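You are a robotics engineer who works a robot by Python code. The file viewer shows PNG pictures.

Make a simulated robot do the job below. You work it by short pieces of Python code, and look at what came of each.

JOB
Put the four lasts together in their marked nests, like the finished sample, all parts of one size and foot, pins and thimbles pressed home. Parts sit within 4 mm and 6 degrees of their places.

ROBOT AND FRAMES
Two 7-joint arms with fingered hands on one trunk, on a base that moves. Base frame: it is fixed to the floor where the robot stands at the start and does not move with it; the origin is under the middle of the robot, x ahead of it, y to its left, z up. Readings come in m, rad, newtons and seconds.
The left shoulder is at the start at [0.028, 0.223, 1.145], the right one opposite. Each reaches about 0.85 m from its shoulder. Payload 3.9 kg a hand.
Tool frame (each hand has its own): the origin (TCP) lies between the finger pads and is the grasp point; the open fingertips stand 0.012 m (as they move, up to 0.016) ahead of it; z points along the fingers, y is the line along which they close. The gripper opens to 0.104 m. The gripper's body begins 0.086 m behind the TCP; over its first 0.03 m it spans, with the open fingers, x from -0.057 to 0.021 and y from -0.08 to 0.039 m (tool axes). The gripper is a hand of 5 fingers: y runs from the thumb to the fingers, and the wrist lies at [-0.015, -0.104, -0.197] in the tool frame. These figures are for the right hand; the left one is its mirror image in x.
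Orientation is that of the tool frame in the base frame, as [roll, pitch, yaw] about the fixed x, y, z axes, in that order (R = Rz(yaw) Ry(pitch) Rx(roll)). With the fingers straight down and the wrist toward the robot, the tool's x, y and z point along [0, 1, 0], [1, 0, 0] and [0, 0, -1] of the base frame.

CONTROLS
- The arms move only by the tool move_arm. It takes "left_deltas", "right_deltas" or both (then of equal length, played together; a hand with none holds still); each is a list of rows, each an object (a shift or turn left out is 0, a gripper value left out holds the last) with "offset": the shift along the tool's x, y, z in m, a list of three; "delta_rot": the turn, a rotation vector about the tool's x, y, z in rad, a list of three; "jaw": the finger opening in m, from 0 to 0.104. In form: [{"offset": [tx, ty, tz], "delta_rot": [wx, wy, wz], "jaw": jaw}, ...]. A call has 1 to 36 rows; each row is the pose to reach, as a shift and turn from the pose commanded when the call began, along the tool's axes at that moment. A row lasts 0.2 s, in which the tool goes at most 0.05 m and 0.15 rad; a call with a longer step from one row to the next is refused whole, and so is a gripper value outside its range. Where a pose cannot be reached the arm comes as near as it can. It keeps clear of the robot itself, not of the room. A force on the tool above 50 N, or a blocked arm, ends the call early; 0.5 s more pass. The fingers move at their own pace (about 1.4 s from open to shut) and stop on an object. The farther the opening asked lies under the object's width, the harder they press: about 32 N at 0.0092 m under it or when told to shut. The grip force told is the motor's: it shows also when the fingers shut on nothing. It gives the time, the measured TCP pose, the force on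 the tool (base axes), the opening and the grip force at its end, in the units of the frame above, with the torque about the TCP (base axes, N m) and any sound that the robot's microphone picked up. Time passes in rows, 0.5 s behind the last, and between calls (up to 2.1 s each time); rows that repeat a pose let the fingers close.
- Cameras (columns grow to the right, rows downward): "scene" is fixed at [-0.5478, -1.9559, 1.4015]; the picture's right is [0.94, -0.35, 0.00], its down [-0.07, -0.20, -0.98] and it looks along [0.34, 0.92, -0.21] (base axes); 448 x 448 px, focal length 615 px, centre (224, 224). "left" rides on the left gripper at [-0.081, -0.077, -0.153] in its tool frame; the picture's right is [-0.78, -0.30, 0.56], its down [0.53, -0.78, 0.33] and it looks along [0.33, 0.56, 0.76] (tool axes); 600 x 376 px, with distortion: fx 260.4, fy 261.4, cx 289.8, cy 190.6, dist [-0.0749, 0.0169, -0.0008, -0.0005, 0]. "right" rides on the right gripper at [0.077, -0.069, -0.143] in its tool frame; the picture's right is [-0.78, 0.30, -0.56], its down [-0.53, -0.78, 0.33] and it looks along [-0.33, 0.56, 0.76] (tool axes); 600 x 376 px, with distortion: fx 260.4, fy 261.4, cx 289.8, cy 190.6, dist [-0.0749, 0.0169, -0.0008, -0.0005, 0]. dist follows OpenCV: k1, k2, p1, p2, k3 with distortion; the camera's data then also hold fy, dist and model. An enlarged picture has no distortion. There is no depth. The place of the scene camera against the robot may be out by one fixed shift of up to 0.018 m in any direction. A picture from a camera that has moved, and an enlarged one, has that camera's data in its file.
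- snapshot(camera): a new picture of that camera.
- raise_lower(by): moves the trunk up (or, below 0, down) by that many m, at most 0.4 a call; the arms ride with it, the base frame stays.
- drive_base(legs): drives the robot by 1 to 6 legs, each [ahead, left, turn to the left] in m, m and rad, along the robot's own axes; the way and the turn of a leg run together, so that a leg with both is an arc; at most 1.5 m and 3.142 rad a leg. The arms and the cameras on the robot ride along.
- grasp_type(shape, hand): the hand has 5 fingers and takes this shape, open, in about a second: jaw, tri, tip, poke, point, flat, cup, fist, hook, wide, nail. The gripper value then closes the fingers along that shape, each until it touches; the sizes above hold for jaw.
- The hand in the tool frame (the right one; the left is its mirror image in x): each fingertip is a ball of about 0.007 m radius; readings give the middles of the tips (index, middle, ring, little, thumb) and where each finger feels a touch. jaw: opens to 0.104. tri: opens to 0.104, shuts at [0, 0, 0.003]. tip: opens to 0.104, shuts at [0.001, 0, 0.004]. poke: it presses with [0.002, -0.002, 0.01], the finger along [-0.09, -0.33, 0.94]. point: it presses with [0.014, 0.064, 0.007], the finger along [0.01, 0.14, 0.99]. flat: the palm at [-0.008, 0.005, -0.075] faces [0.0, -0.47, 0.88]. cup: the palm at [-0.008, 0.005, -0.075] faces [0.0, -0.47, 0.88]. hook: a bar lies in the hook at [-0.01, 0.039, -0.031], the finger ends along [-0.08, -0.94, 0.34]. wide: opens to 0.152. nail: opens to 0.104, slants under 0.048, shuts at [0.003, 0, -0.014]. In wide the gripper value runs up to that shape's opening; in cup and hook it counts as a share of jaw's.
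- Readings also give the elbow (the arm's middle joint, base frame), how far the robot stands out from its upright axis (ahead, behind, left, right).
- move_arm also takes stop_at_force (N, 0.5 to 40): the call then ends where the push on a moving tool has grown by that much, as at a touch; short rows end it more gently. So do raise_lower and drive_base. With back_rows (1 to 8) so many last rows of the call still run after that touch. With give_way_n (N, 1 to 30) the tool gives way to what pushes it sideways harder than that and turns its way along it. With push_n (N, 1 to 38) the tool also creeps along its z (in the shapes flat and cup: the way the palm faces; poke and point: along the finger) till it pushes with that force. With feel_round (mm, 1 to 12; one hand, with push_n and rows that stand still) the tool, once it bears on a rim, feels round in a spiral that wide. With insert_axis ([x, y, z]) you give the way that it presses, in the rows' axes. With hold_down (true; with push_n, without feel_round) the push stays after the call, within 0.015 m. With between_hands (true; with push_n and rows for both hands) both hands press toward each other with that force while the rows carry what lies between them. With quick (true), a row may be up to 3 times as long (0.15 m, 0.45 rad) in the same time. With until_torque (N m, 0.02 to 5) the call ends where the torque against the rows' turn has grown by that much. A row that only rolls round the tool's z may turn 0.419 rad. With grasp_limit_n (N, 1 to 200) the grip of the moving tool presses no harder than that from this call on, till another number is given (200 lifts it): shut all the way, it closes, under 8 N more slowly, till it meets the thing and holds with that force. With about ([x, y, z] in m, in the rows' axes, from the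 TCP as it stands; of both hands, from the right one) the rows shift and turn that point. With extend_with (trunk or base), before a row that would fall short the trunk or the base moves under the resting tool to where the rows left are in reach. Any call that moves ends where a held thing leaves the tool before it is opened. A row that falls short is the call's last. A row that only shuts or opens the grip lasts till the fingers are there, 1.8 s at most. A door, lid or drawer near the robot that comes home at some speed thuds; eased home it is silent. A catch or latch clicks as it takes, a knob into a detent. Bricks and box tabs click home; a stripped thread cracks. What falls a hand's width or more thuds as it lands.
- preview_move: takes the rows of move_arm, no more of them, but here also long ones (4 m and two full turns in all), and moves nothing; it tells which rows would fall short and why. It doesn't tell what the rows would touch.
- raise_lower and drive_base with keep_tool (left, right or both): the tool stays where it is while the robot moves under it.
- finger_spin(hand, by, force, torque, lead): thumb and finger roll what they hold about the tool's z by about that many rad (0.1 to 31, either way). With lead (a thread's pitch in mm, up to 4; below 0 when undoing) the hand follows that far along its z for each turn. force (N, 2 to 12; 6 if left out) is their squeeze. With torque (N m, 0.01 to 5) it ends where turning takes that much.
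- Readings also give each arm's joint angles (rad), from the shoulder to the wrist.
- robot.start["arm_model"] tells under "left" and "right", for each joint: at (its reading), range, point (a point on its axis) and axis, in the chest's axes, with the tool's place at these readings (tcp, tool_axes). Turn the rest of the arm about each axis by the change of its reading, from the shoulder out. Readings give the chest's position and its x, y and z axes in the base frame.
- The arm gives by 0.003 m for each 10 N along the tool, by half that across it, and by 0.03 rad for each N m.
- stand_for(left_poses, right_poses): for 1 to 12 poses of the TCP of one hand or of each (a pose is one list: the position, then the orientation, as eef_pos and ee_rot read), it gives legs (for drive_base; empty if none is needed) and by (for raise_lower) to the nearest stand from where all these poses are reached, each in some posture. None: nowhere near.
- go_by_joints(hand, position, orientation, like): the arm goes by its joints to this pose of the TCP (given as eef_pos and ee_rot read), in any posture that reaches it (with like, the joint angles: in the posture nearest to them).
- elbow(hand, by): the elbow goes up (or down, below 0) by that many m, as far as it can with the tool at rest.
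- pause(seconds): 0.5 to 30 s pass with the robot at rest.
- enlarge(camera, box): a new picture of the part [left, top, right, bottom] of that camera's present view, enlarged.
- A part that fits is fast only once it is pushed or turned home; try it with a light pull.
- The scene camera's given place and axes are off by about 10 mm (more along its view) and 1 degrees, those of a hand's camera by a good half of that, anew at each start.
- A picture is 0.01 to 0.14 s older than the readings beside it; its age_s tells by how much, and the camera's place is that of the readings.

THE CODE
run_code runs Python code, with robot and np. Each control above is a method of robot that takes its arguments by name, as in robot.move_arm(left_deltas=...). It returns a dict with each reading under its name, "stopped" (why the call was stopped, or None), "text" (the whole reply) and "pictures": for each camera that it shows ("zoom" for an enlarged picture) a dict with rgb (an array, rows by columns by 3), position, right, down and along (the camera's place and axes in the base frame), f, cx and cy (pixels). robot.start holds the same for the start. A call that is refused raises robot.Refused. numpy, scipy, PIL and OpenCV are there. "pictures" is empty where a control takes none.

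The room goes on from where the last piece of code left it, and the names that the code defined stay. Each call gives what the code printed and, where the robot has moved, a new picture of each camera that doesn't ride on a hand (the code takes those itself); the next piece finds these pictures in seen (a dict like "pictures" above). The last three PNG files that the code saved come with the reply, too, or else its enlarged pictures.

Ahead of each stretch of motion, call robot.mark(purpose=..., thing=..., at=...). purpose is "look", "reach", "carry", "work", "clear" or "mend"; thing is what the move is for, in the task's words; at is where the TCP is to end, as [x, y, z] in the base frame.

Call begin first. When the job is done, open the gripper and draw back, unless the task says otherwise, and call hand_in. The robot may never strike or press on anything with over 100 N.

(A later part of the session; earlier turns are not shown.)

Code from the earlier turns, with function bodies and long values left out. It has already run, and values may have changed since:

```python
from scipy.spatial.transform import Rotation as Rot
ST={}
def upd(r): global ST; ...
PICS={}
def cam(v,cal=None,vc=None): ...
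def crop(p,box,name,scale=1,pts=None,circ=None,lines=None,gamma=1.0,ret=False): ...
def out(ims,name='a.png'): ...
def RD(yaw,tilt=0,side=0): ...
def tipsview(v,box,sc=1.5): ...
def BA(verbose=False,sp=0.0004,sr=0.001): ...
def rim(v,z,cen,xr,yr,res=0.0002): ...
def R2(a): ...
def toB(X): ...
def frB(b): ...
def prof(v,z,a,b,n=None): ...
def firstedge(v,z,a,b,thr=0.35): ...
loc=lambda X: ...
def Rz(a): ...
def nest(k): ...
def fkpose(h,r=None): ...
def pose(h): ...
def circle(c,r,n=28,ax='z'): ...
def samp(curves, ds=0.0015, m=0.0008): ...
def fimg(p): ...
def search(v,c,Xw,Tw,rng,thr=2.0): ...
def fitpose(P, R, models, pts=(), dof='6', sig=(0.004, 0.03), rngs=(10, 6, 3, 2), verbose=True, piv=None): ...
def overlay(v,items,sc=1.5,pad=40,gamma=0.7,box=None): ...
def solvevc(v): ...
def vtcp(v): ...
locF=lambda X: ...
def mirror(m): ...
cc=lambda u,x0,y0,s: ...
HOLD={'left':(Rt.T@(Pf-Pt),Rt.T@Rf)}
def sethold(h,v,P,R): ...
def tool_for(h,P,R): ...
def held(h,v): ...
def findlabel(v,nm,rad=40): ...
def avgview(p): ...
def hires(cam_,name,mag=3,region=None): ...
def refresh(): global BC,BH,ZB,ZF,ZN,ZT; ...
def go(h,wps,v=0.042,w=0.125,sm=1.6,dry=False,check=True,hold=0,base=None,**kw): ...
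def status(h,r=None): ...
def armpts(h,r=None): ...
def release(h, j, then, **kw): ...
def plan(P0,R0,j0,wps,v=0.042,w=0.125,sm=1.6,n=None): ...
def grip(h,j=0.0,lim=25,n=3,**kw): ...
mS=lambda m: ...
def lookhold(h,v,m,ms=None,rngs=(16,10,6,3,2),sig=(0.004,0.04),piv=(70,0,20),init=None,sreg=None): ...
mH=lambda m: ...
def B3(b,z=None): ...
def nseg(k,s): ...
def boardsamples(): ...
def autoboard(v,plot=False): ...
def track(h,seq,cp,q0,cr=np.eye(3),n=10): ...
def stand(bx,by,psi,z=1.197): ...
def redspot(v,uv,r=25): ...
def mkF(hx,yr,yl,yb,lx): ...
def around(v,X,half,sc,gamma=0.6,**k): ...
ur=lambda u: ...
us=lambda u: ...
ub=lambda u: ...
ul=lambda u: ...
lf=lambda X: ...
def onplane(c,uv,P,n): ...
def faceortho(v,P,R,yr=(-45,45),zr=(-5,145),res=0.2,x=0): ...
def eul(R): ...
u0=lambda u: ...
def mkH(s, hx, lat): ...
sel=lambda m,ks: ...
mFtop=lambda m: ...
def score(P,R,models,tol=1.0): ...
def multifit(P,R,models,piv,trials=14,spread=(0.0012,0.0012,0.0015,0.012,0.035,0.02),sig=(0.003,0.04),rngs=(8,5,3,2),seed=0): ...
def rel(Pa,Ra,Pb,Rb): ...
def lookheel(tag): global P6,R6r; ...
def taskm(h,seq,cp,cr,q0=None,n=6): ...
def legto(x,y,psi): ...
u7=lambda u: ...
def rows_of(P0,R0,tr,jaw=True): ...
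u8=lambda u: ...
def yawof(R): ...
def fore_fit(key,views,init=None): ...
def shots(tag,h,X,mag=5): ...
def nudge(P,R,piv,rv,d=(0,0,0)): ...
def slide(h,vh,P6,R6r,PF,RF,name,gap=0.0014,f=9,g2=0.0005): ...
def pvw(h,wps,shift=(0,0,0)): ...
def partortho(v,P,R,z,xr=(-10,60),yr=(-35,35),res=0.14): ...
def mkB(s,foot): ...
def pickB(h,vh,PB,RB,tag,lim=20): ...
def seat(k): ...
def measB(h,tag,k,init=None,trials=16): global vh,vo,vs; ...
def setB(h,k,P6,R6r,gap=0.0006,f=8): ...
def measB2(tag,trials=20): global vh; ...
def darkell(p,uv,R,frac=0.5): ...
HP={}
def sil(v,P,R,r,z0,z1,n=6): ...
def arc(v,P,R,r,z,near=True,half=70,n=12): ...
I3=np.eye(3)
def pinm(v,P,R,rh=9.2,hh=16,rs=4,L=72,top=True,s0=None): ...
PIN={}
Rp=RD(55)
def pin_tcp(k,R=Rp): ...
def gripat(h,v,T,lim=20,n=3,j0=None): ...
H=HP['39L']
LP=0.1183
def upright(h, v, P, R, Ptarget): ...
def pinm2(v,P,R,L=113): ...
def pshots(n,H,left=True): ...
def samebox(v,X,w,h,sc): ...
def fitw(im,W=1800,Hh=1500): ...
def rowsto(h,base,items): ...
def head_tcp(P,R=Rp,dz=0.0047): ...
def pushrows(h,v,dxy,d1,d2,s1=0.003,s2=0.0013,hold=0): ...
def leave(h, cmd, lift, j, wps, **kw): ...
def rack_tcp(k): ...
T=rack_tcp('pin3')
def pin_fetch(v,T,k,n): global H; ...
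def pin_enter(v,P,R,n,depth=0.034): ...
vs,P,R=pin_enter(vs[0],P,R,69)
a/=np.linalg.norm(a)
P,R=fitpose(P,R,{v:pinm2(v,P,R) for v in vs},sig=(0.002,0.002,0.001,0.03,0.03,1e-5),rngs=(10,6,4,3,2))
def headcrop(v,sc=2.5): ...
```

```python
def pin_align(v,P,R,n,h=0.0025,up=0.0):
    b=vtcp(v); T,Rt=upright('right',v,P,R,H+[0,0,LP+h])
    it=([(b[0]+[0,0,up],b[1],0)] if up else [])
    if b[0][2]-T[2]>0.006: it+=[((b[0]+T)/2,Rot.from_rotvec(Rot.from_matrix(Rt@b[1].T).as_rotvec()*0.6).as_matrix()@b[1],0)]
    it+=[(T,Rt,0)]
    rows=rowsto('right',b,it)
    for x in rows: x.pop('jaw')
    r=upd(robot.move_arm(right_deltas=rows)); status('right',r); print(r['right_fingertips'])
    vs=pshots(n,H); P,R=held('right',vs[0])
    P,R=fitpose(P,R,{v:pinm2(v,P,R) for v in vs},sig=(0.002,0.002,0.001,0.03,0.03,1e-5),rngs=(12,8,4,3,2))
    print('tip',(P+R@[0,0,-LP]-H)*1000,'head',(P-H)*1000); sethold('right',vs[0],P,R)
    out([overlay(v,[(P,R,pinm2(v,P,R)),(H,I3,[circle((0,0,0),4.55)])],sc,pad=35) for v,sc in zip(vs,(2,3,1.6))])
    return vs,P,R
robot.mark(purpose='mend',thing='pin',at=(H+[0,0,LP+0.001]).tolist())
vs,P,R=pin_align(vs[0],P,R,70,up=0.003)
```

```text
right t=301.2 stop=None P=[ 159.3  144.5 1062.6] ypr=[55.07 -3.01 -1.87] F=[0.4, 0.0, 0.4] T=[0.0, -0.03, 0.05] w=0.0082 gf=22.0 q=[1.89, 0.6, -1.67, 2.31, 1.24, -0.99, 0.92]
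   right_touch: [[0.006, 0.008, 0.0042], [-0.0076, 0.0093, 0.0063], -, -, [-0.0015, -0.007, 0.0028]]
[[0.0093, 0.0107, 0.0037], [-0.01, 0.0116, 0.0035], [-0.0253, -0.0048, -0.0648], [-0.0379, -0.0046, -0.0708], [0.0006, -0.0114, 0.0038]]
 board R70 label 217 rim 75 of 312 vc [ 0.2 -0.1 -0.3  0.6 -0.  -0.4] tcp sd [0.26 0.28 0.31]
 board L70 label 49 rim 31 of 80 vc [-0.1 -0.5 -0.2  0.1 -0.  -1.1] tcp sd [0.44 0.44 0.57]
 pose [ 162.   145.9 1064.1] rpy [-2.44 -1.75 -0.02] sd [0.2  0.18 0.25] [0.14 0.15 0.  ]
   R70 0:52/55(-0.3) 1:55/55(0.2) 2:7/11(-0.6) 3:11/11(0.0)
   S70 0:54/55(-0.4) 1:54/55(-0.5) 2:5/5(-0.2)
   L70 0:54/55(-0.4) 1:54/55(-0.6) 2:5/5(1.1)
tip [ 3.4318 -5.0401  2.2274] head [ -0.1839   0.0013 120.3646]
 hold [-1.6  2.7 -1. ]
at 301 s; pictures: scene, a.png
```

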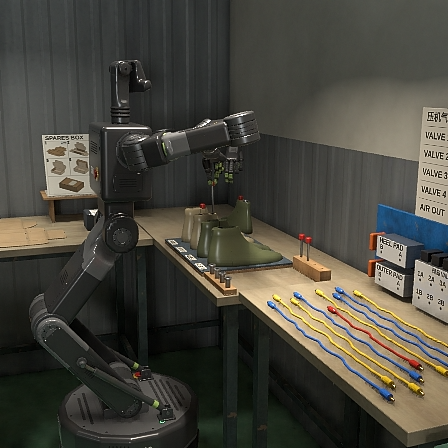

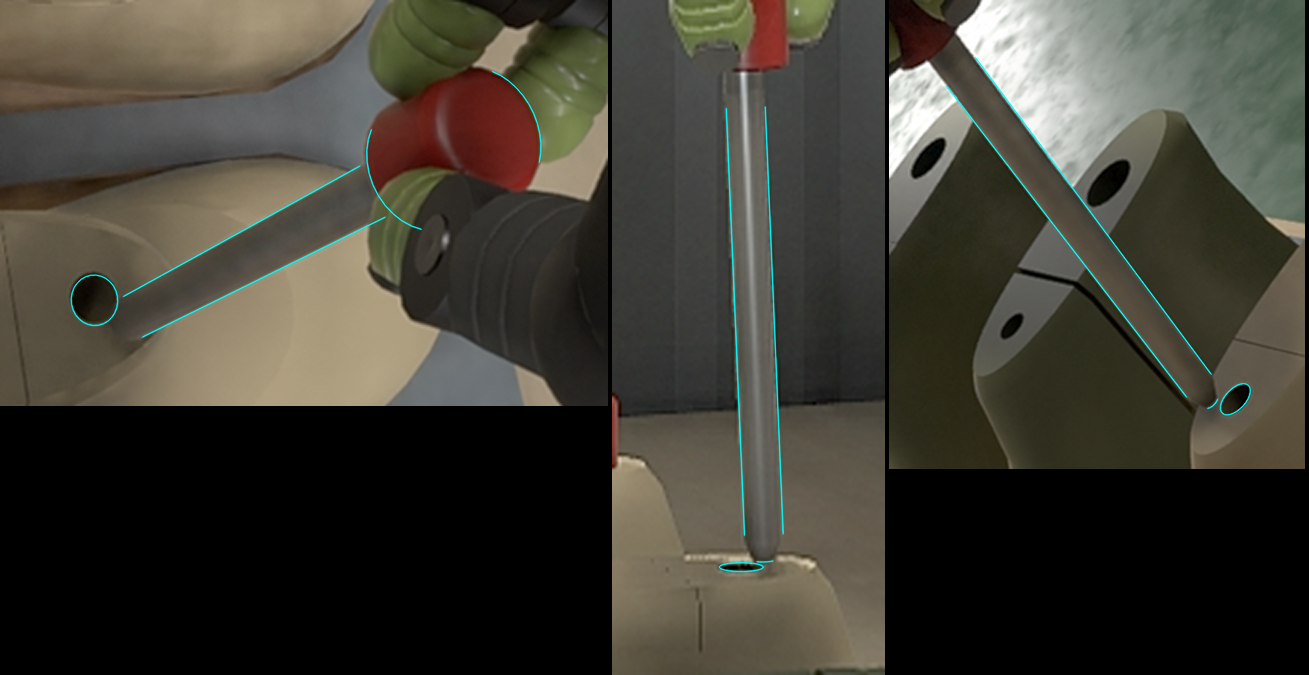

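```python
b=vtcp('R70')
Rm=Rot.from_rotvec(np.radians([-1.1,-1.6,0])).as_matrix()   # world lean expected with the mean in-hand tilt
T,Rt=upright('right','R70',P,Rm,H+[0,0,LP+0.003])
rows=rowsto('right',b,[(T,Rt,0.0)]*3)
r=upd(robot.move_arm(right_deltas=rows,grasp_limit_n=12)); status('right',r); print(r['right_fingertips'])
def pin_look(n):
    vs=pshots(n,H); P,R=held('right',vs[0]); best=None
    P,R=fitpose(P,Rot.from_rotvec([0,0,0]).as_matrix() if np.linalg.norm(R[:2,2])>0.03 else R,{v:pinm2(v,P,R) for v in vs},sig=(0.002,0.002,0.001,0.03,0.03,1e-5),rngs=(14,8,4,3,2))
    print('tip',(P+R@[0,0,-LP]-H)*1000,'head',(P-H)*1000); sethold('right',vs[0],P,R); print('axis in tool',np.degrees(HOLD['right'][1][:2,2]))
    out([overlay(v,[(P,R,pinm2(v,P,R)),(H,I3,[circle((0,0,0),4.55)])],sc,pad=35) for v,sc in zip(vs,(2,3,1.6))])
    return vs,P,R
print('axis in tool before',np.degrees(HOLD['right'][1][:2,2]))
vs,P,R=pin_look(71)
```

```text
right t=302.2 stop=None P=[ 160.3  143.5 1063.5] ypr=[55.   -3.11 -0.35] F=[-0.2, -0.8, -0.1] T=[-0.01, -0.03, 0.03] w=0.0086 gf=12.5 q=[1.88, 0.61, -1.66, 2.3, 1.26, -0.98, 0.9]
   right_mean force: [0.01, -0.15, -0.81] | right_touch: [[0.0058, 0.0067, 0.004], [-0.0061, 0.0079, 0.0054], -, -, [0.0002, -0.0081, 0.0034]]
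[[0.0093, 0.0107, 0.0037], [-0.0095, 0.0125, 0.0021], [-0.0253, -0.0048, -0.0648], [-0.0379, -0.0046, -0.0708], [0.0008, -0.0125, 0.0029]]
axis in tool before [0.9753 4.0055]
 board R71 label 215 rim 70 of 297 vc [-0.2 -0.2 -0.5  0.3 -0.4 -0.1] tcp sd [0.26 0.28 0.31]
 board L71 label 49 rim 31 of 80 vc [-0.1 -0.4 -0.1  0.1 -0.  -1.1] tcp sd [0.44 0.44 0.57]
 pose [ 161.6  144.4 1064.8] rpy [ 0.4  -0.74 -0.04] sd [0.17 0.18 0.22] [0.15 0.14 0.  ]
   R71 0:49/55(-0.3) 1:44/55(0.3) 2:6/11(-0.3) 3:11/11(0.1)
   S71 0:55/55(-0.2) 1:51/55(-0.4) 2:5/5(0.2)
   L71 0:55/55(0.2) 1:54/55(-0.4) 2:5/5(0.4)
tip [ 0.9682 -0.6293  2.7011] head [ -0.5564  -1.4617 120.9883]
 hold [-1.1  1.7 -0.9]
axis in tool [0.0357 2.3542]
at 302 s; pictures: scene, a.png
```

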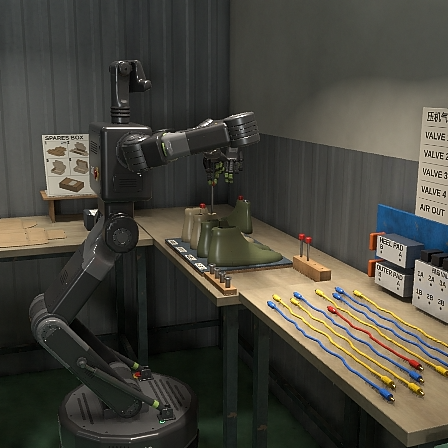

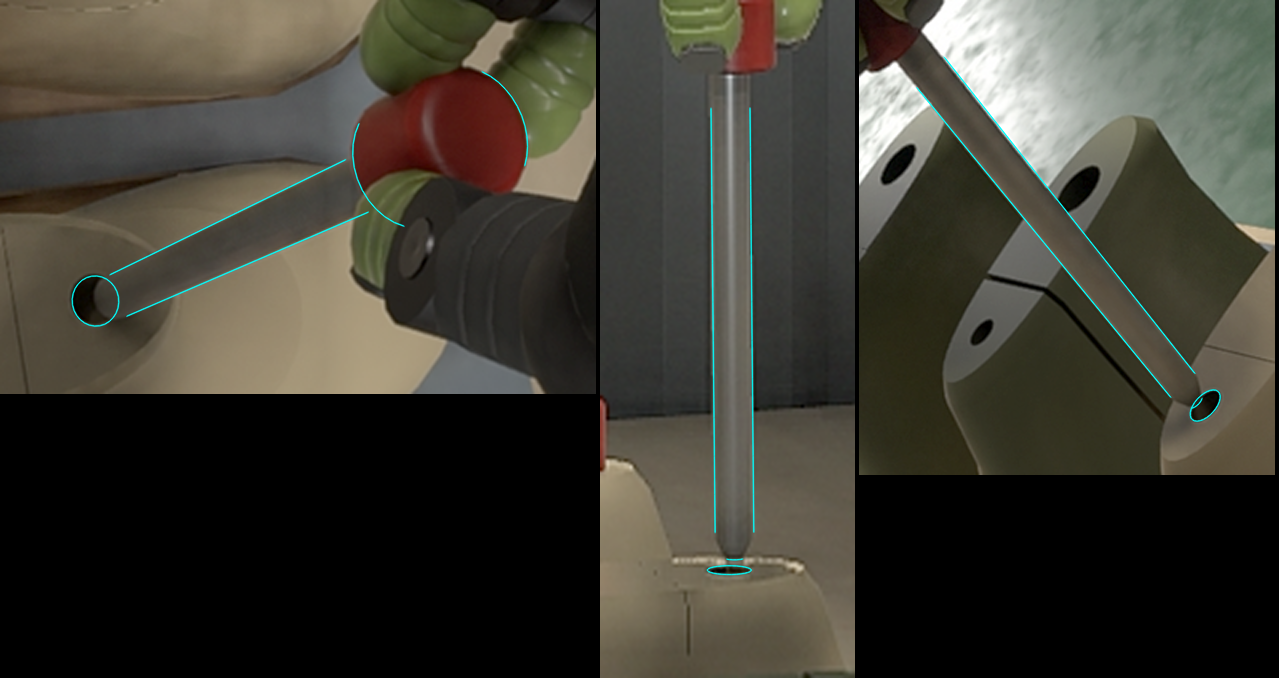

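```python
def pin_enter(v,P,R,n,depth=0.036):
    b=vtcp(v); T,Rt=upright('right',v,P,R,H+[0,0,LP]); z0=b[0][2]-T[2]
    robot.mark(purpose='work',thing='pin',at=(T-[0,0,depth]).tolist())
    pre=[0.0015] if z0<0.006 else [(z0+0.004)/2,0.004,0.0015]
    it=[(T+[0,0,z],Rt,0.0) for z in pre]+[(T-[0,0,d],Rt,0.0) for d in np.r_[0.0015,np.linspace(0.005,depth,7)]]
    rows=rowsto('right',b,it)
    for x in rows: x.pop('jaw')
    r=upd(robot.move_arm(right_deltas=rows,stop_at_force=4)); status('right',r); print(r['right_fingertips'])
    vs=pshots(n,H); P,R=held('right',vs[0]); Lv=(P[2]-H[2])*1000-3
    P,R=fitpose(P,R,{vs[0]:pinm(vs[0],P,R,L=Lv-2)[2:],vs[1]:sil(vs[1],P,R,4,-20,-Lv),vs[2]:sil(vs[2],P,R,4,-26,-Lv+2)},sig=(0.001,0.001,0.0005,0.015,0.015,1e-5),rngs=(6,4,3,2))
    print('head',(P-H)*1000,'at top',(P+R@[0,0,-(P[2]-H[2])]-H)*1000); sethold('right',vs[0],P,R)
    out([overlay(v,[(P,R,pinm(v,P,R,L=Lv)),(H,I3,[circle((0,0,0),4.55)])],sc,pad=pd) for v,sc,pd in zip(vs,(1.5,3,1.5),(90,45,80))])
    return vs,P,R
vs,P,R=pin_enter(vs[0],P,R,72)
```

```text
right t=304.4 stop=None P=[ 159.7  145.8 1025.4] ypr=[54.98 -2.4   0.01] F=[0.1, 0.0, -0.8] T=[-0.03, 0.02, 0.04] w=0.0087 gf=12.7 q=[1.79, 0.59, -1.72, 2.3, 1.13, -0.96, 0.94]
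   right_touch: [[0.0062, 0.0068, 0.0037], [-0.006, 0.0076, 0.0053], -, -, [-0.0008, -0.0086, 0.0031]]
[[0.0088, 0.0105, 0.0038], [-0.0095, 0.0125, 0.0021], [-0.0253, -0.0048, -0.0648], [-0.0379, -0.0046, -0.0708], [-0.0004, -0.0132, 0.003]]
 board R72 label 209 rim 68 of 291 vc [ 0.2  0.2  0.4  0.4  0.2 -0.5] tcp sd [0.23 0.25 0.31]
 board L72 label 49 rim 33 of 82 vc [-0.1 -0.4 -0.1  0.1 -0.1 -1.2] tcp sd [0.44 0.44 0.57]
 pose [ 161.9  146.4 1026. ] rpy [-0.17 -0.45 -0.03] sd [0.24 0.22 0.29] [0.25 0.26 0.  ]
   R72 0:27/30(-0.3) 1:25/30(0.3) 2:7/11(-0.2) 3:11/11(-0.1)
   S72 0:33/35(-0.3) 1:35/35(-0.4)
   L72 0:29/30(0.0) 1:30/30(-0.6)
head [-0.2564  0.5932 82.2534] at top [0.383  0.347  0.0029]
 hold [-1.1  1.6 -0.8]
at 304 s; pictures: scene, a.png
```

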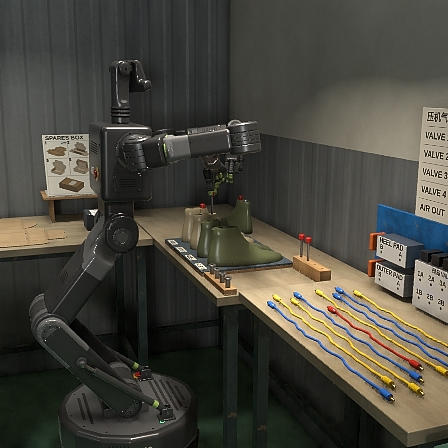

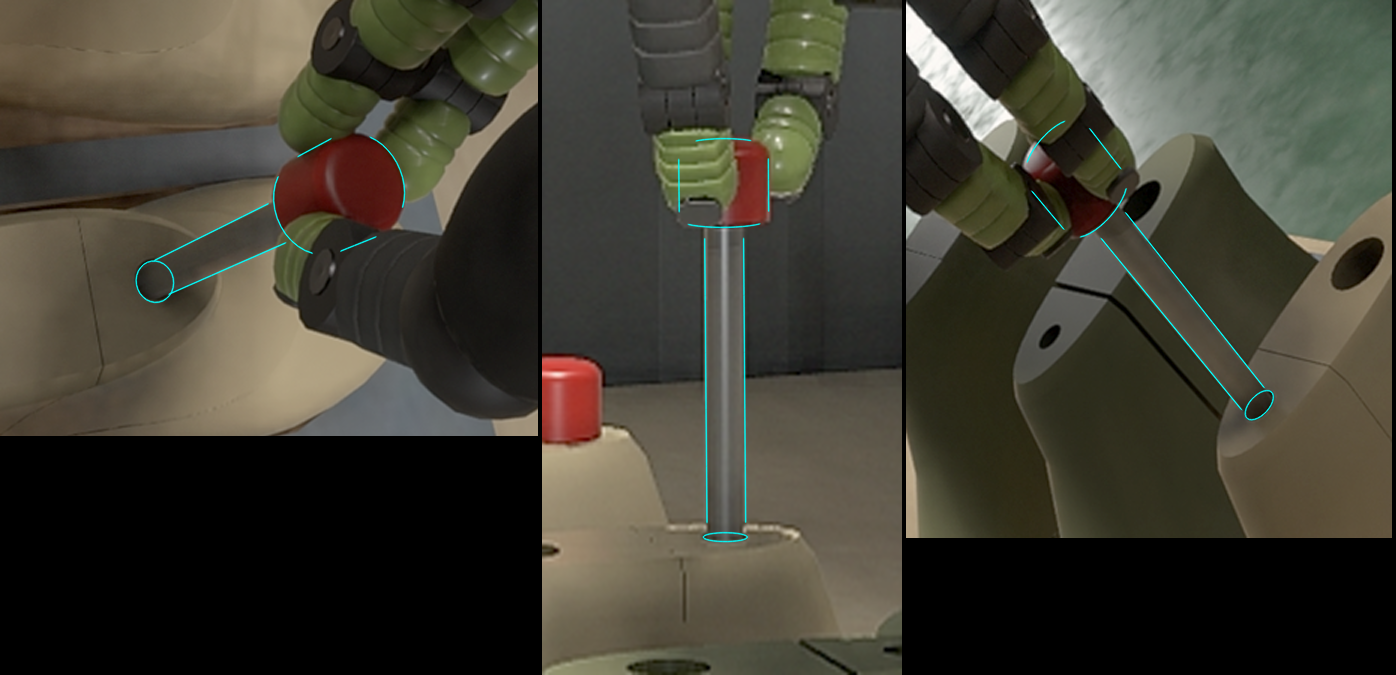

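```python
def pin_home(v,P,n):
    global CMD
    d=P-H; dxy=(-d[0]+0.0001,-d[1]-0.0009); d1=d[2]-0.0155; b=vtcp(v)
    robot.mark(purpose='work',thing='pin',at=(H+[0,0,0.014]).tolist())
    rows=pushrows('right',v,dxy,d1,0.011,s1=0.0035,hold=2)
    for x in rows: x['jaw']=0.0
    r=upd(robot.move_arm(right_deltas=rows,stop_at_force=27,grasp_limit_n=22)); status('right',r); print(r['right_fingertips'])
    CMD=(b[0]+np.r_[dxy,-d1-0.011],b[1]) if r['stopped'] is None else None
    vs=pshots(n,H); P,R=held('right',vs[0]); print('head',(P-H)*1000); P=H+[0,0,0.016]
    out([overlay(v,[(P,I3,pinm(v,P,I3,L=17)[:2]+pinm(v,P,I3,L=17)[4:])],sc,pad=pd) for v,sc,pd in zip(vs,(1.6,4,1.6),(120,55,120))])
    return vs
vs=pin_home(vs[0],P,73)
```

```text
right t=310.9 stop=None P=[161.  145.4 955.7] ypr=[54.88 -3.03  0.11] F=[-0.3, -0.2, 19.0] T=[0.04, -0.04, -0.07] w=0.0098 gf=22.4 q=[1.62, 0.59, -1.81, 2.28, 0.86, -0.92, 1.0]
   right_mean force: [0.34, 0.1, 18.58] | right_touch: [[0.0062, 0.0083, 0.0033], [-0.0057, 0.0108, 0.0055], -, -, [-0.0007, -0.0085, 0.0037]] | heard: snap
[[0.0088, 0.0105, 0.0038], [-0.008, 0.0124, 0.0025], [-0.0253, -0.0048, -0.0648], [-0.0379, -0.0046, -0.0708], [-0.0005, -0.012, 0.0019]]
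 board R73 label 192 rim 69 of 262 vc [-0.  -0.4 -1.2 -0.   0.1 -0.1] tcp sd [0.17 0.18 0.31]
 board L73 label 50 rim 28 of 79 vc [ 0.3 -0.1 -0.3  0.   0.2 -0.1] tcp sd [0.44 0.46 0.58]
head [-0.181   0.0724 13.882 ]
at 311 s; pictures: scene, a.png
```

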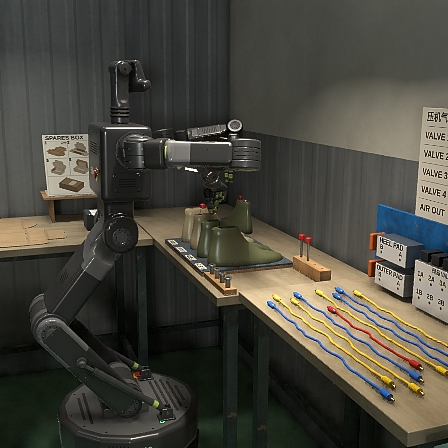

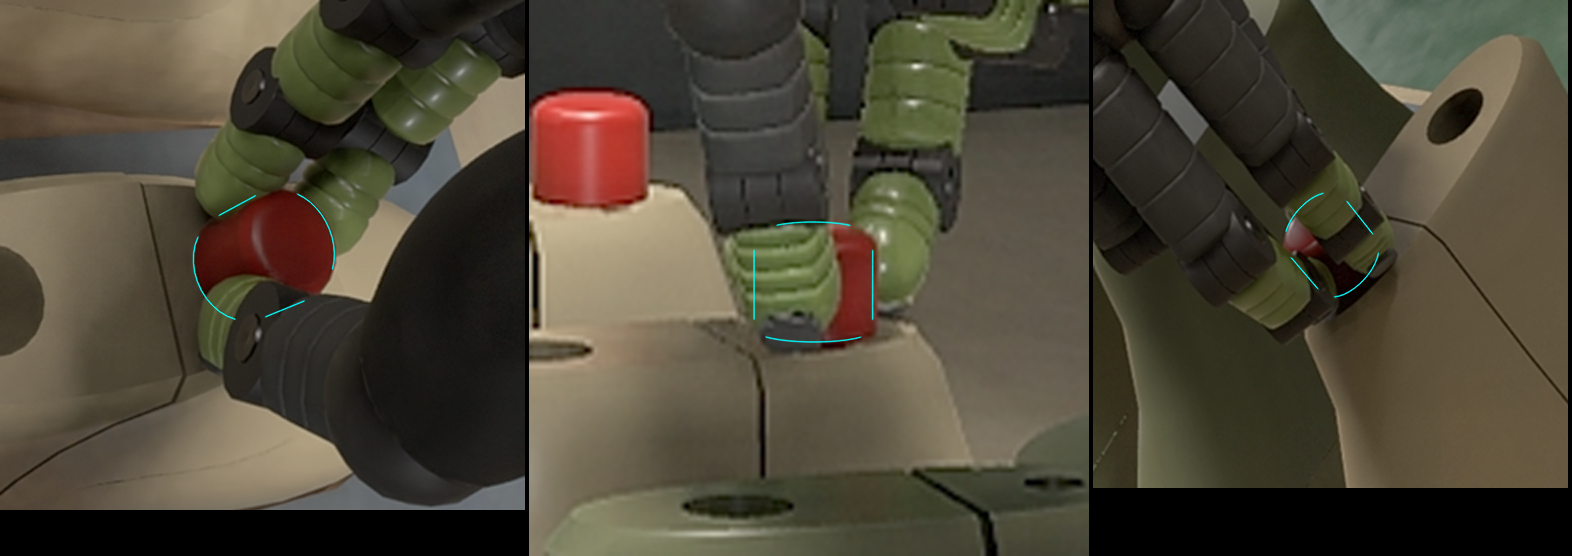

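```python
def to_rack(k,n,cmd):
    T=rack_tcp(k); Hh=H.copy()
    robot.mark(purpose='reach',thing='pin',at=T.tolist())
    mid=Hh+(T-Hh)*0.4; mid[2]=1.0
    leave('right',cmd,0.007,0.035,[(Hh+[0,0,0.05],Rp,0.035,0.025),(mid,Rp,0.035),(T+[-0.005,0.008,0.055],Rp,0.035),(T+[0,0,0.022],Rp,0.035,0.025),(T,Rp,0.035,0.013)],sm=1.0)
    v='R%d'%n; hires('right',v); autoboard(v); hires('scene','S%d'%n,6,[285,210,335,280]); hires('left','L%d'%n,4,[60,0,360,200]); autoboard('L%d'%n)
    print((vtcp(v)[0]-T)*1000)
    P,R=PIN[k]; Ph=Hh+[0,0,0.016]; s='S%d'%n; l='L%d'%n
    out([overlay(v,[(P,R,pinm(v,P,R))],2,pad=110),overlay(s,[(P,R,pinm(s,P,R))],2.5,pad=60),overlay(l,[(Ph,I3,pinm(l,Ph,I3,L=17)[:2]+pinm(l,Ph,I3,L=17)[4:])],1.5,pad=170)])
    return v,T
v,T=to_rack('pin2',74,CMD)
```

```text
right t=316.4 stop=None P=[ 367.8 -228.2  919.9] ypr=[54.66 -0.03  0.29] F=[0.5, -0.2, 0.0] T=[0.03, 0.02, 0.02] w=0.0369 gf=0.1 q=[1.5, 1.04, -1.71, 1.25, 2.14, -0.92, -0.99]
   err mm [-1.6 -0.8 -0.7] 18
 board R74 label 0 rim 28 of 28 vc [-0.2  0.1  0.2 -0.4 -0.   0. ] tcp sd [0.83 0.38 0.66]
 board L74 label 15 rim 25 of 40 vc [ 0.6  0.1 -0.3  0.1  0.6  0.2] tcp sd [0.52 0.53 0.61]
[-1.5915 -0.8225 -1.0276]
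at 316 s; pictures: scene, a.png
```

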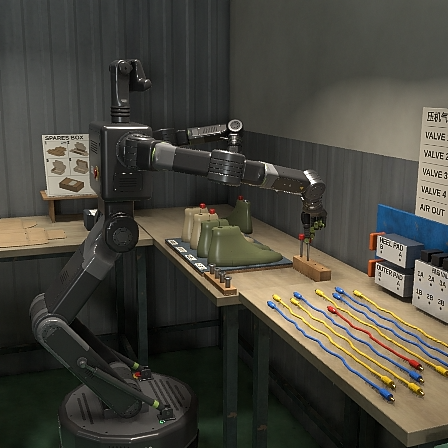

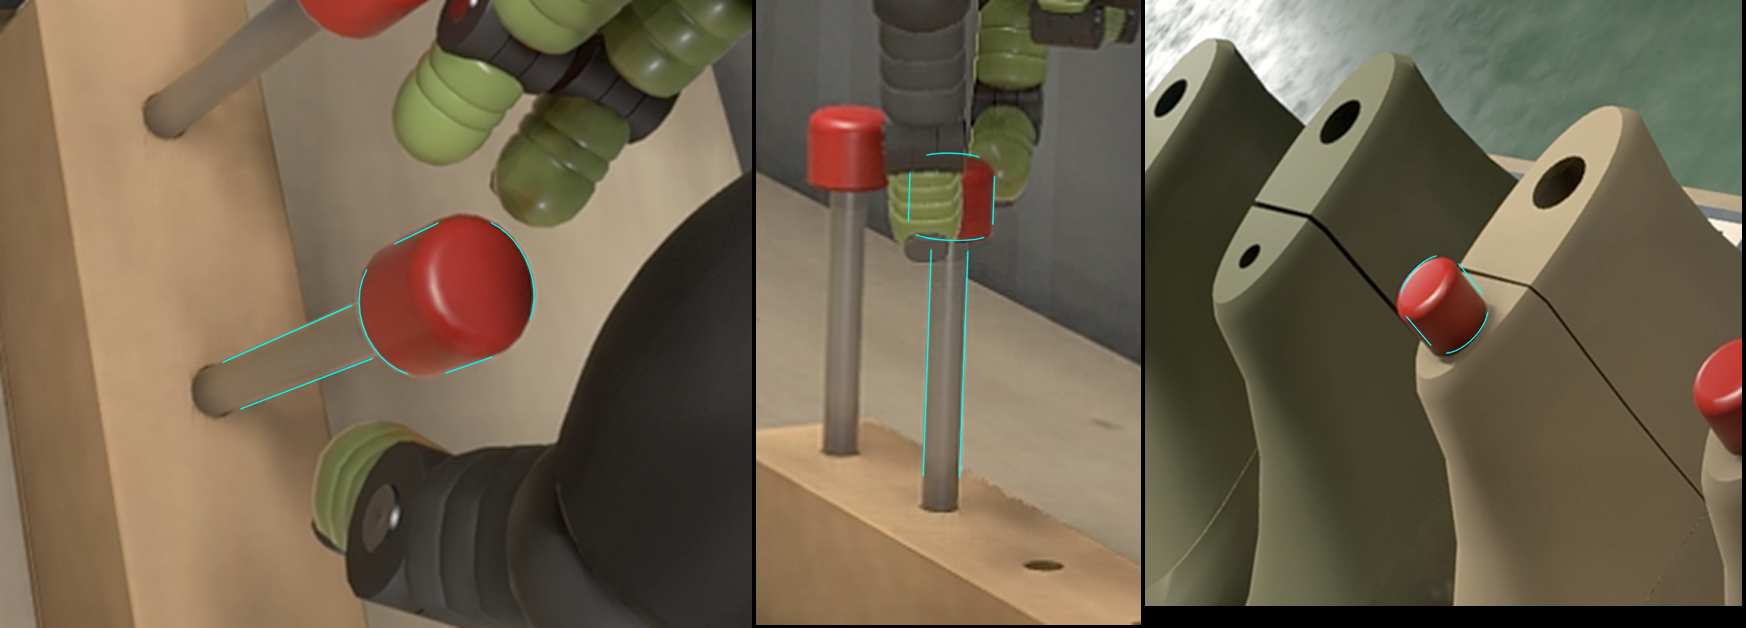

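```python
def pin_fetch(v,T,k,n):
    global H
    r=gripat('right',v,T,lim=12,n=3)
    assert r['right_gripper_force']>6 and r['right_grip_width']>0.005
    H=HP[k]; Pc=T; Rb=vtcp(v)[1]
    robot.mark(purpose='carry',thing='pin',at=(H+[0,0,0.128]).tolist())
    mid=Pc+(H-Pc)*0.35; mid[2]=1.095
    d=(H-Pc)[:2]; d/=np.linalg.norm(d); Re=Rot.from_rotvec(np.radians([1.0,-1.2,0])).as_matrix()@Rp
    go('right',[(Pc+[0,0,0.05],Rp,None,0.018),(Pc+[-0.005,0,0.14],Rp,None),(mid,Rp,None),(H+np.r_[-0.04*d,0.146],Re,None),(H+[-0.003,0,0.129],Re,None,0.02)],base=(Pc,Rb),sm=1.2)
    vs=pshots(n,H)
    Pt,Rt=vtcp(vs[0]); P=Pt+Rt@np.array([-0.0012,0.001,-0.0012]); R=I3
    P,R=fitpose(P,R,{v:pinm2(v,P,R) for v in vs},sig=(0.002,0.002,0.001,0.03,0.03,1e-5),rngs=(14,8,4,3,2))
    print('tip',(P+R@[0,0,-LP]-H)*1000,'head',(P-H)*1000); sethold('right',vs[0],P,R); print('axis in tool',np.degrees(HOLD['right'][1][:2,2]))
    out([overlay(v,[(P,R,pinm2(v,P,R)),(H,I3,[circle((0,0,0),4.55)])],sc,pad=35) for v,sc in zip(vs,(2,3,1.6))])
    return vs,P,R
vs,P,R=pin_fetch(v,T,'42L',75)
```

```text
corr [-0.8  1.6 -1. ]
right t=318.5 stop=None P=[ 368.3 -227.1  920.1] ypr=[54.66  0.    0.34] F=[0.5, -0.5, 0.1] T=[-0.04, 0.0, 0.0] w=0.0125 gf=8.3 q=[1.5, 1.04, -1.71, 1.24, 2.14, -0.92, -0.99]
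   right_mean force: [0.0, 0.12, 0.43] | right_touch: [[0.0044, 0.0062, 0.0039], [-0.0056, 0.0075, 0.0038], -, -, [-0.0003, -0.0089, 0.0038]]
   tips [[7.7, 9.9, 4.0], [-9.5, 11.4, 3.7], [-24.7, -7.2, -60.1], [-36.3, -8.8, -66.7], [-0.3, -14.2, 2.3]]
right t=322.7 stop=None P=[ 155.7   29.7 1071.7] ypr=[54.98 -1.3  -0.39] F=[0.4, -0.4, -0.2] T=[0.01, 0.01, 0.01] w=0.0116 gf=11.6 q=[1.98, 1.02, -1.74, 2.4, 1.52, -0.93, 0.5]
   right_touch: [[0.0051, 0.0061, 0.0035], [-0.007, 0.0071, 0.0034], -, -, [-0.0014, -0.0088, 0.0027]]
   err mm [-1.4 -0.2 -1.1] deg [-0.16  0.13 -0.02]
 board R75 label 321 rim 124 of 460 vc [-0.1  0.3 -0.3 -0.6  0.2 -0. ] tcp sd [0.27 0.26 0.31]
 board L75 label 49 rim 30 of 79 vc [ 0.  -0.7 -0.1  0.4  0.2 -0.2] tcp sd [0.45 0.46 0.57]
 pose [ 157.5   28.7 1072.2] rpy [-0.01 -0.58  0.  ] sd [0.19 0.21 0.23] [0.16 0.15 0.  ]
   R75 0:42/55(-0.1) 1:37/55(0.8) 2:6/11(-0.6) 3:11/11(0.0)
   S75 0:55/55(-0.4) 1:51/55(-0.7) 2:5/5(-0.5)
   L75 0:27/55(-1.2) 1:55/55(-0.3) 2:5/5(0.3)
tip [-1.3425 -1.2812 10.1248] head [ -2.5431  -1.2597 128.4187]
 hold [-2.   0.7 -0.5]
axis in tool [0.0562 0.9603]
at 323 s; pictures: scene, a.png
```

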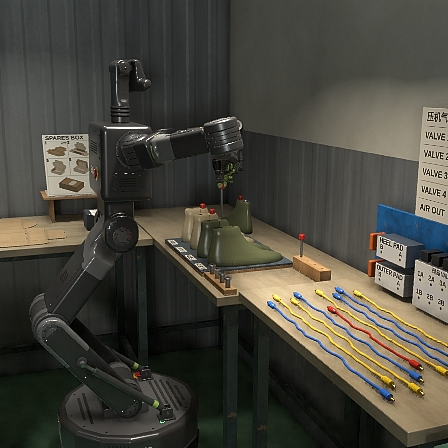

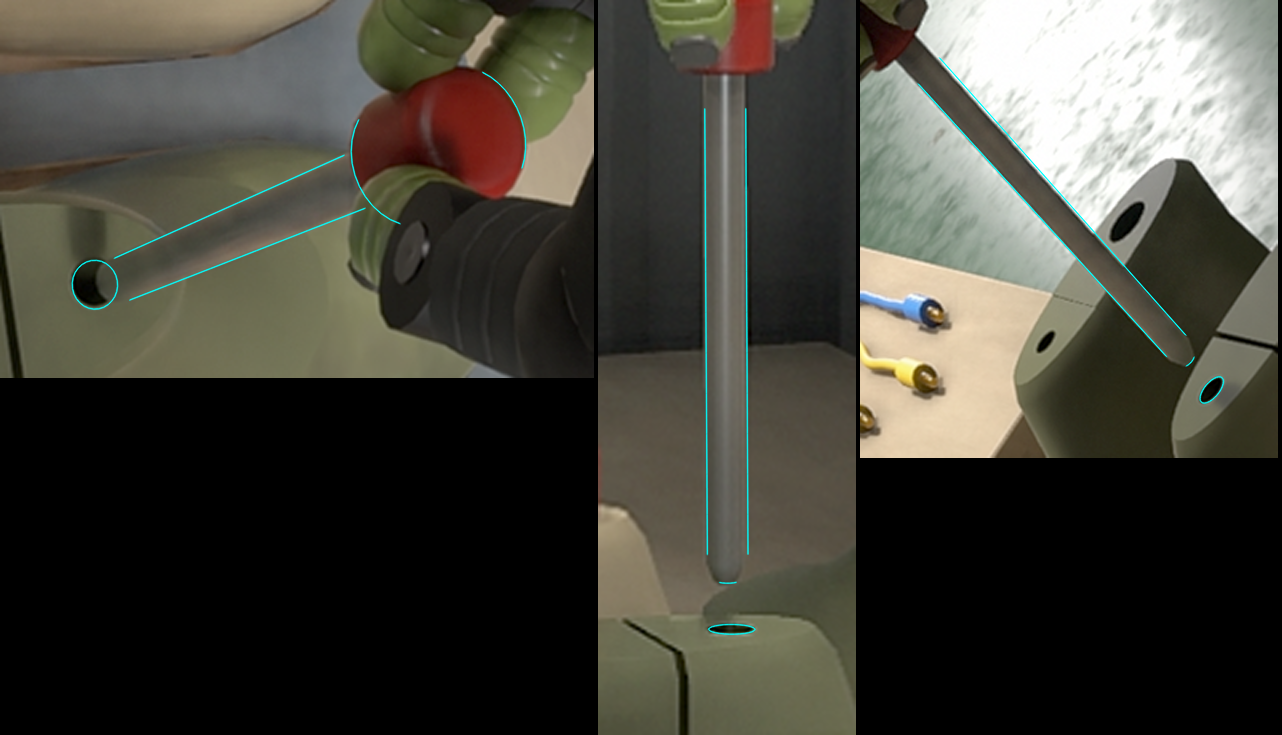

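```python
P=P+[-0.0003,0,0]
vs,P,R=pin_enter(vs[0],P,R,76)
```

```text
right t=325.3 stop=None P=[ 159.6   31.3 1025.6] ypr=[54.88 -1.21  0.15] F=[0.7, 0.4, -1.0] T=[-0.04, 0.01, -0.01] w=0.0116 gf=11.8 q=[1.86, 1.02, -1.8, 2.4, 1.34, -0.87, 0.55]
   right_touch: [[0.0064, 0.0056, 0.0043], [-0.0069, 0.0076, 0.0046], -, -, [-0.0011, -0.0082, 0.0032]]
[[0.0085, 0.0094, 0.0043], [-0.0095, 0.0114, 0.0037], [-0.0248, -0.0047, -0.0662], [-0.0366, -0.0046, -0.0702], [0.0001, -0.0122, 0.0024]]
 board R76 label 311 rim 114 of 428 vc [-0.2  0.3 -1.2 -0.4 -0.4 -0.8] tcp sd [0.23 0.23 0.29]
 board L76 label 49 rim 31 of 80 vc [ 0.  -0.7 -0.   0.3  0.2 -0.2] tcp sd [0.45 0.46 0.57]
 pose [ 160.8   29.8 1026.6] rpy [ 0.38 -0.16 -0.01] sd [0.25 0.25 0.31] [0.28 0.27 0.  ]
   R76 0:25/30(-0.1) 1:29/30(0.5) 2:6/11(-0.5) 3:10/11(-0.2)
   S76 0:35/35(-0.6) 1:25/35(-0.4)
   L76 0:26/30(-0.3) 1:30/30(-0.3)
head [ 0.7289 -0.1006 82.8375] at top [0.9651 0.4511 0.0022]
 hold [-2.2  0.6 -0.4]
at 325 s; pictures: scene, a.png
```

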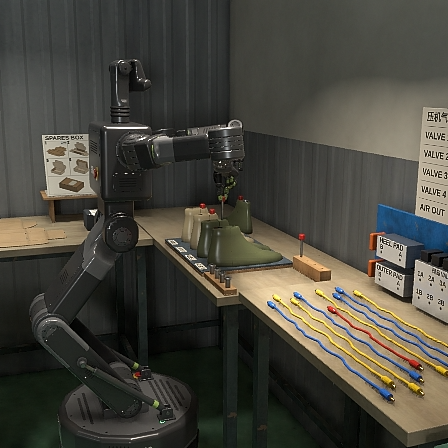

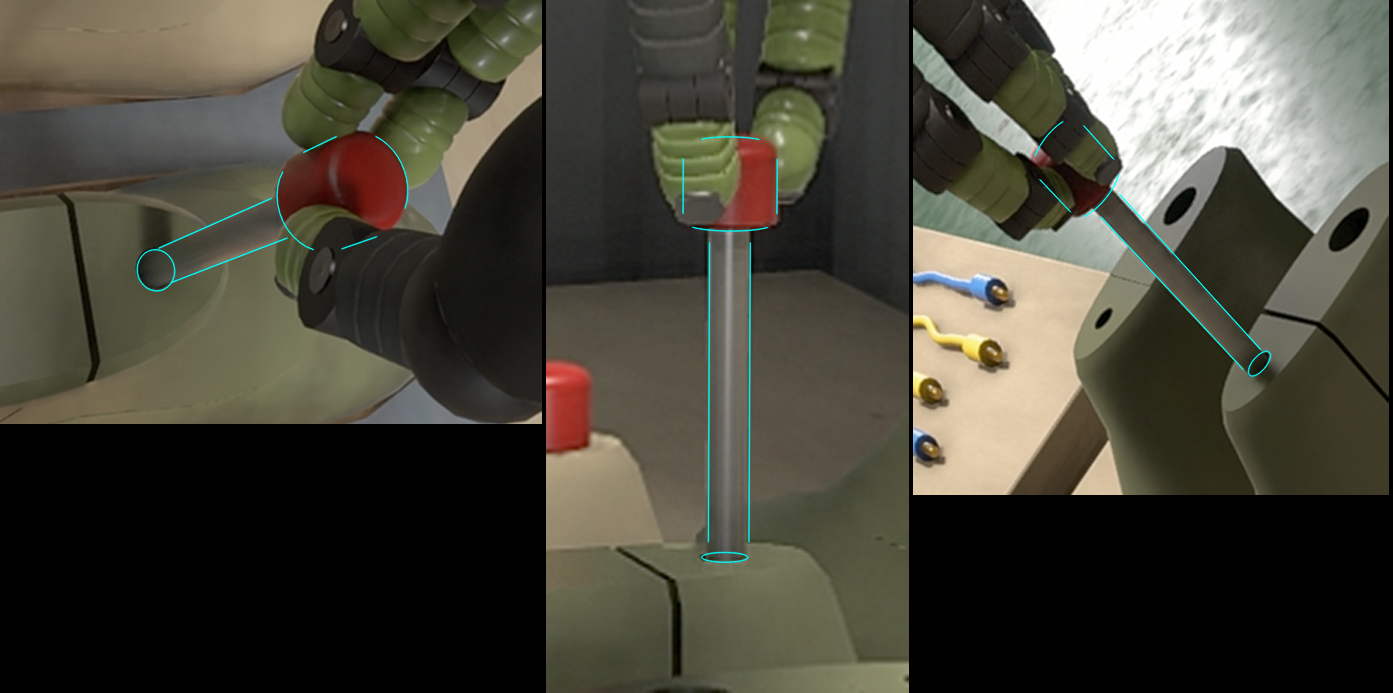

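```python
vs=pin_home(vs[0],P+[0.0003,0,0],77)
```

```text
right t=331.6 stop=None P=[157.6  31.7 956.6] ypr=[55.03 -1.67 -0.18] F=[-3.3, -2.4, 18.8] T=[-0.01, -0.01, -0.04] w=0.0107 gf=21.8 q=[1.71, 1.0, -1.91, 2.4, 1.04, -0.78, 0.65]
   right_mean force: [-2.88, -2.15, 18.57] | right_touch: [[0.0054, 0.0049, 0.0028], [-0.0062, 0.0091, 0.0042], -, -, [-0.0023, -0.0086, 0.0024]] | heard: snap
[[0.0092, 0.0066, 0.0026], [-0.0075, 0.013, 0.0035], [-0.0248, -0.0047, -0.0662], [-0.0366, -0.0046, -0.0702], [-0.0011, -0.0131, 0.0024]]
 board R77 label 294 rim 101 of 400 vc [-0.3  0.  -0.5 -0.4  0.3 -0.1] tcp sd [0.16 0.16 0.26]
 board L77 label 49 rim 29 of 78 vc [ 0.4 -0.1 -0.2 -0.1  0.5 -0. ] tcp sd [0.44 0.46 0.58]
head [-0.7791  0.8416 13.4331]
at 332 s; pictures: scene, a.png
```

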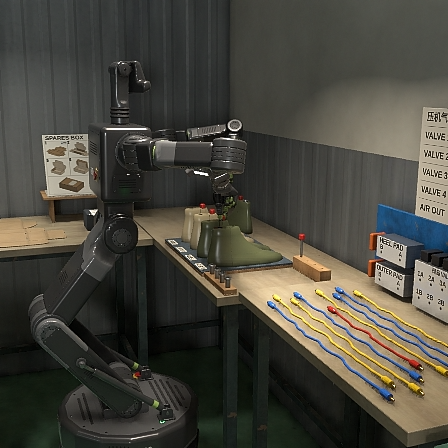

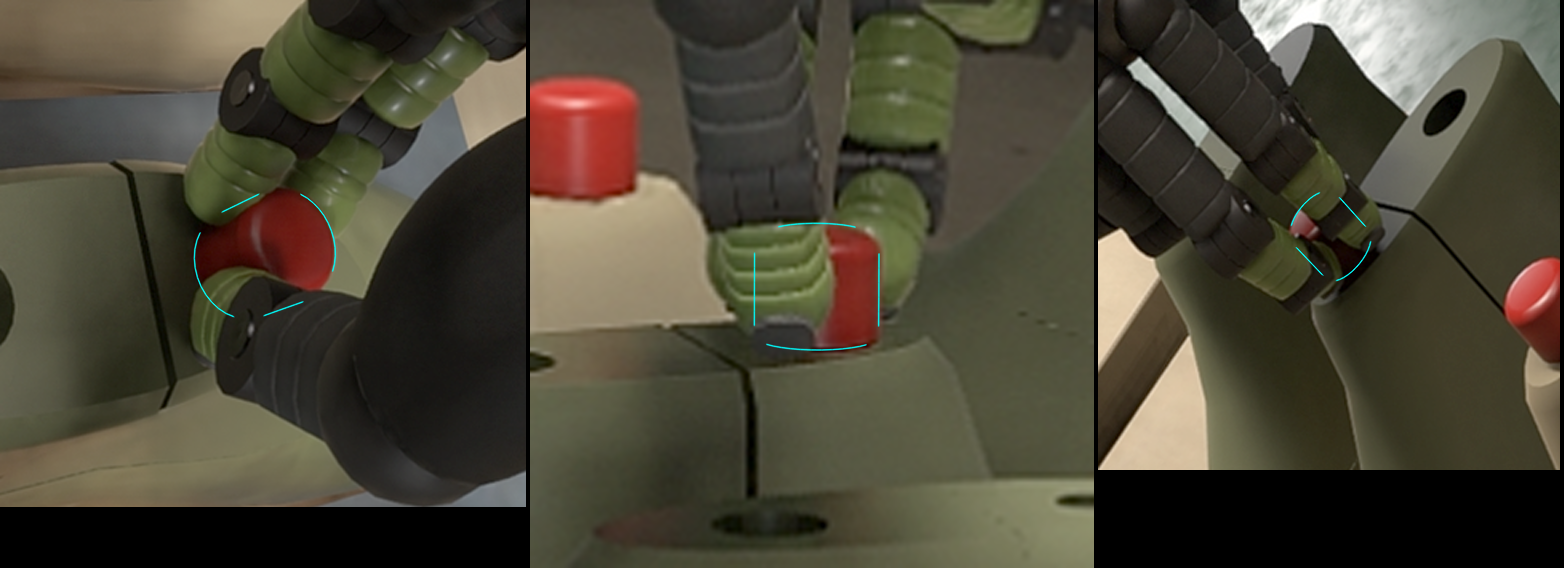

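```python
v,T=to_rack('pin1',78,CMD)
for k in ['42R']:
    print(k,pvw('right',[(T+[0,0,0.15],Rp),(HP[k]+[0,0,0.13],RD(55)),(HP[k]+[0,0,0.004],RD(55))]))
```

```text
right t=336.4 stop=None P=[ 370.9 -179.4  919.4] ypr=[55.26  0.02 -0.17] F=[-0.8, 0.5, 0.2] T=[0.01, 0.01, -0.01] w=0.0369 gf=0.1 q=[1.57, 1.0, -1.8, 1.35, 2.1, -0.83, -0.86]
   err mm [ 1.5  0.  -1.2] 15
 board R78 label 0 rim 52 of 52 vc [ 0.1 -0.5 -0.1  0.4 -0.   0.6] tcp sd [0.83 0.28 0.48]
 board L78 label 15 rim 23 of 38 vc [ 0.6  0.2 -0.3  0.1  0.7 -0.1] tcp sd [0.52 0.55 0.61]
[ 1.4463  0.533  -0.8777]
42R every row is in reach
at 336 s; pictures: scene, a.png
```

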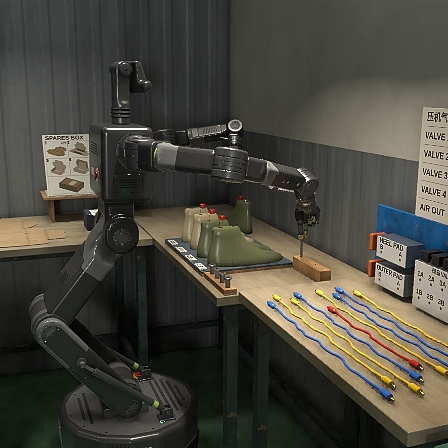

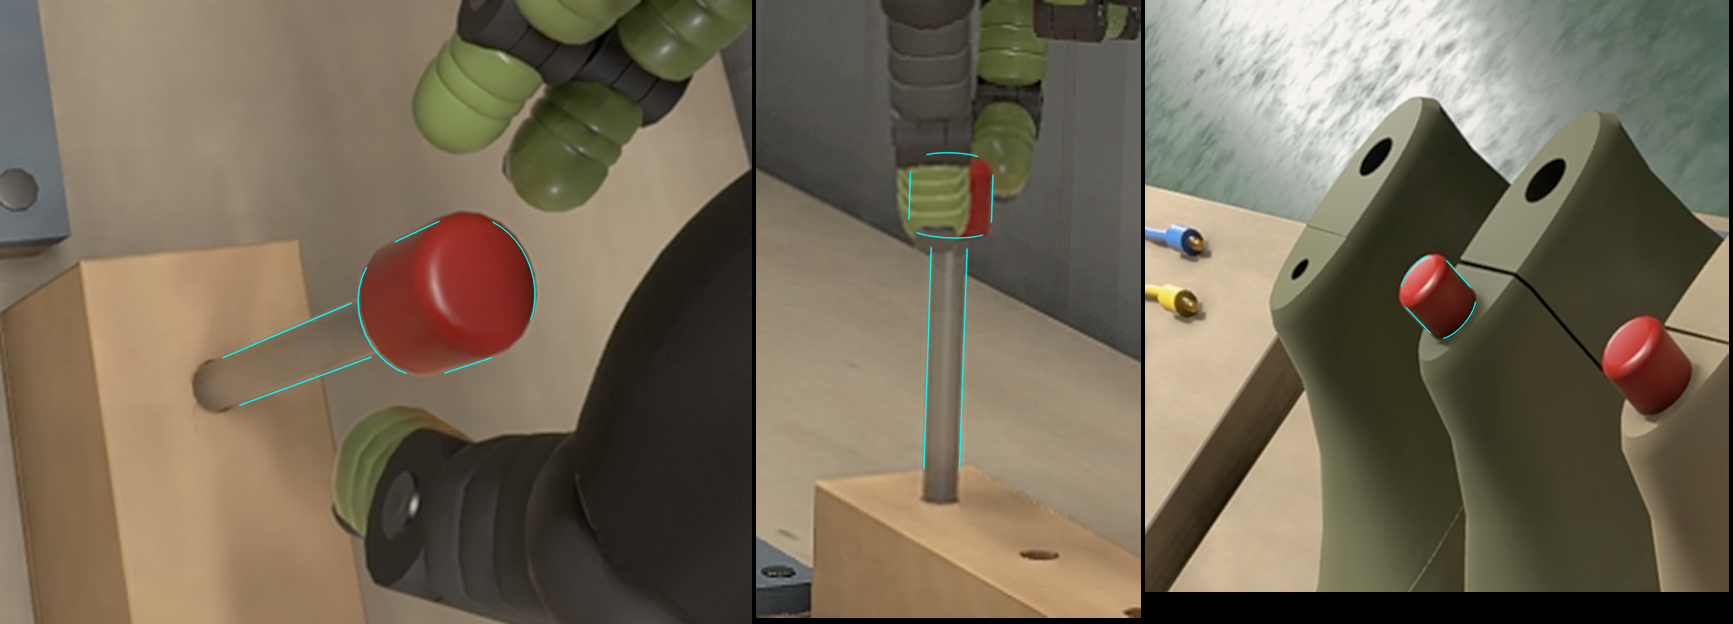

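```python
vs,P,R=pin_fetch(v,T,'42R',79)
```

```text
corr [ 0.9 -1.3 -0.9]
right t=338.7 stop=None P=[ 369.5 -179.   920.9] ypr=[55.23  0.01 -0.16] F=[-0.4, -0.4, 0.0] T=[0.0, -0.01, -0.01] w=0.0106 gf=9.5 q=[1.57, 1.0, -1.8, 1.36, 2.1, -0.83, -0.85]
   right_mean force: [0.1, 0.35, 0.52] | right_touch: [[0.0057, 0.0038, 0.0044], [-0.0063, 0.0068, 0.0043], -, -, [-0.0009, -0.0098, 0.0032]]
   tips [[8.5, 7.8, 3.6], [-7.7, 11.7, 3.2], [-24.8, -7.9, -60.8], [-35.7, -6.9, -66.9], [0.0, -14.6, 2.4]]
right t=342.0 stop=None P=[ 156.7  -84.2 1074.8] ypr=[55.09 -1.63 -0.3 ] F=[1.0, 0.9, -0.6] T=[-0.02, -0.03, 0.01] w=0.0091 gf=11.9 q=[1.91, 1.42, -1.66, 2.34, 1.78, -1.03, -0.03]
   right_touch: [[0.0052, 0.0051, 0.0035], [-0.0069, 0.008, 0.0042], -, -, [-0.0004, -0.0087, 0.003]]
   err mm [-0.2 -0.5  2. ] deg [0.16 0.01 0.08]
 board R79 label 376 rim 141 of 520 vc [-1.1 -0.6  0.3 -0.1  0.2  1.2] tcp sd [0.26 0.22 0.35]
 board L79 label 48 rim 30 of 78 vc [ 0.6  0.2 -0.3  0.1  0.7 -0.1] tcp sd [0.44 0.45 0.58]
 pose [ 157.9  -85.2 1074.7] rpy [ 0.49 -1.16 -0.  ] sd [0.16 0.14 0.2 ] [0.12 0.14 0.  ]
   R79 0:52/55(-0.0) 1:52/55(0.0) 2:7/11(-0.2) 3:11/11(0.1)
   S79 0:55/55(-0.1) 1:35/55(-0.3) 2:5/5(0.1)
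   L79 0:55/55(-0.8) 1:55/55(0.1) 2:5/5(0.1)
tip [ 0.3805 -0.4744 12.647 ] head [ -2.0213  -1.4863 130.9183]
 hold [-2.7 -0.4 -0.6]
axis in tool [0.3702 0.5921]
at 342 s; pictures: scene, a.png
```

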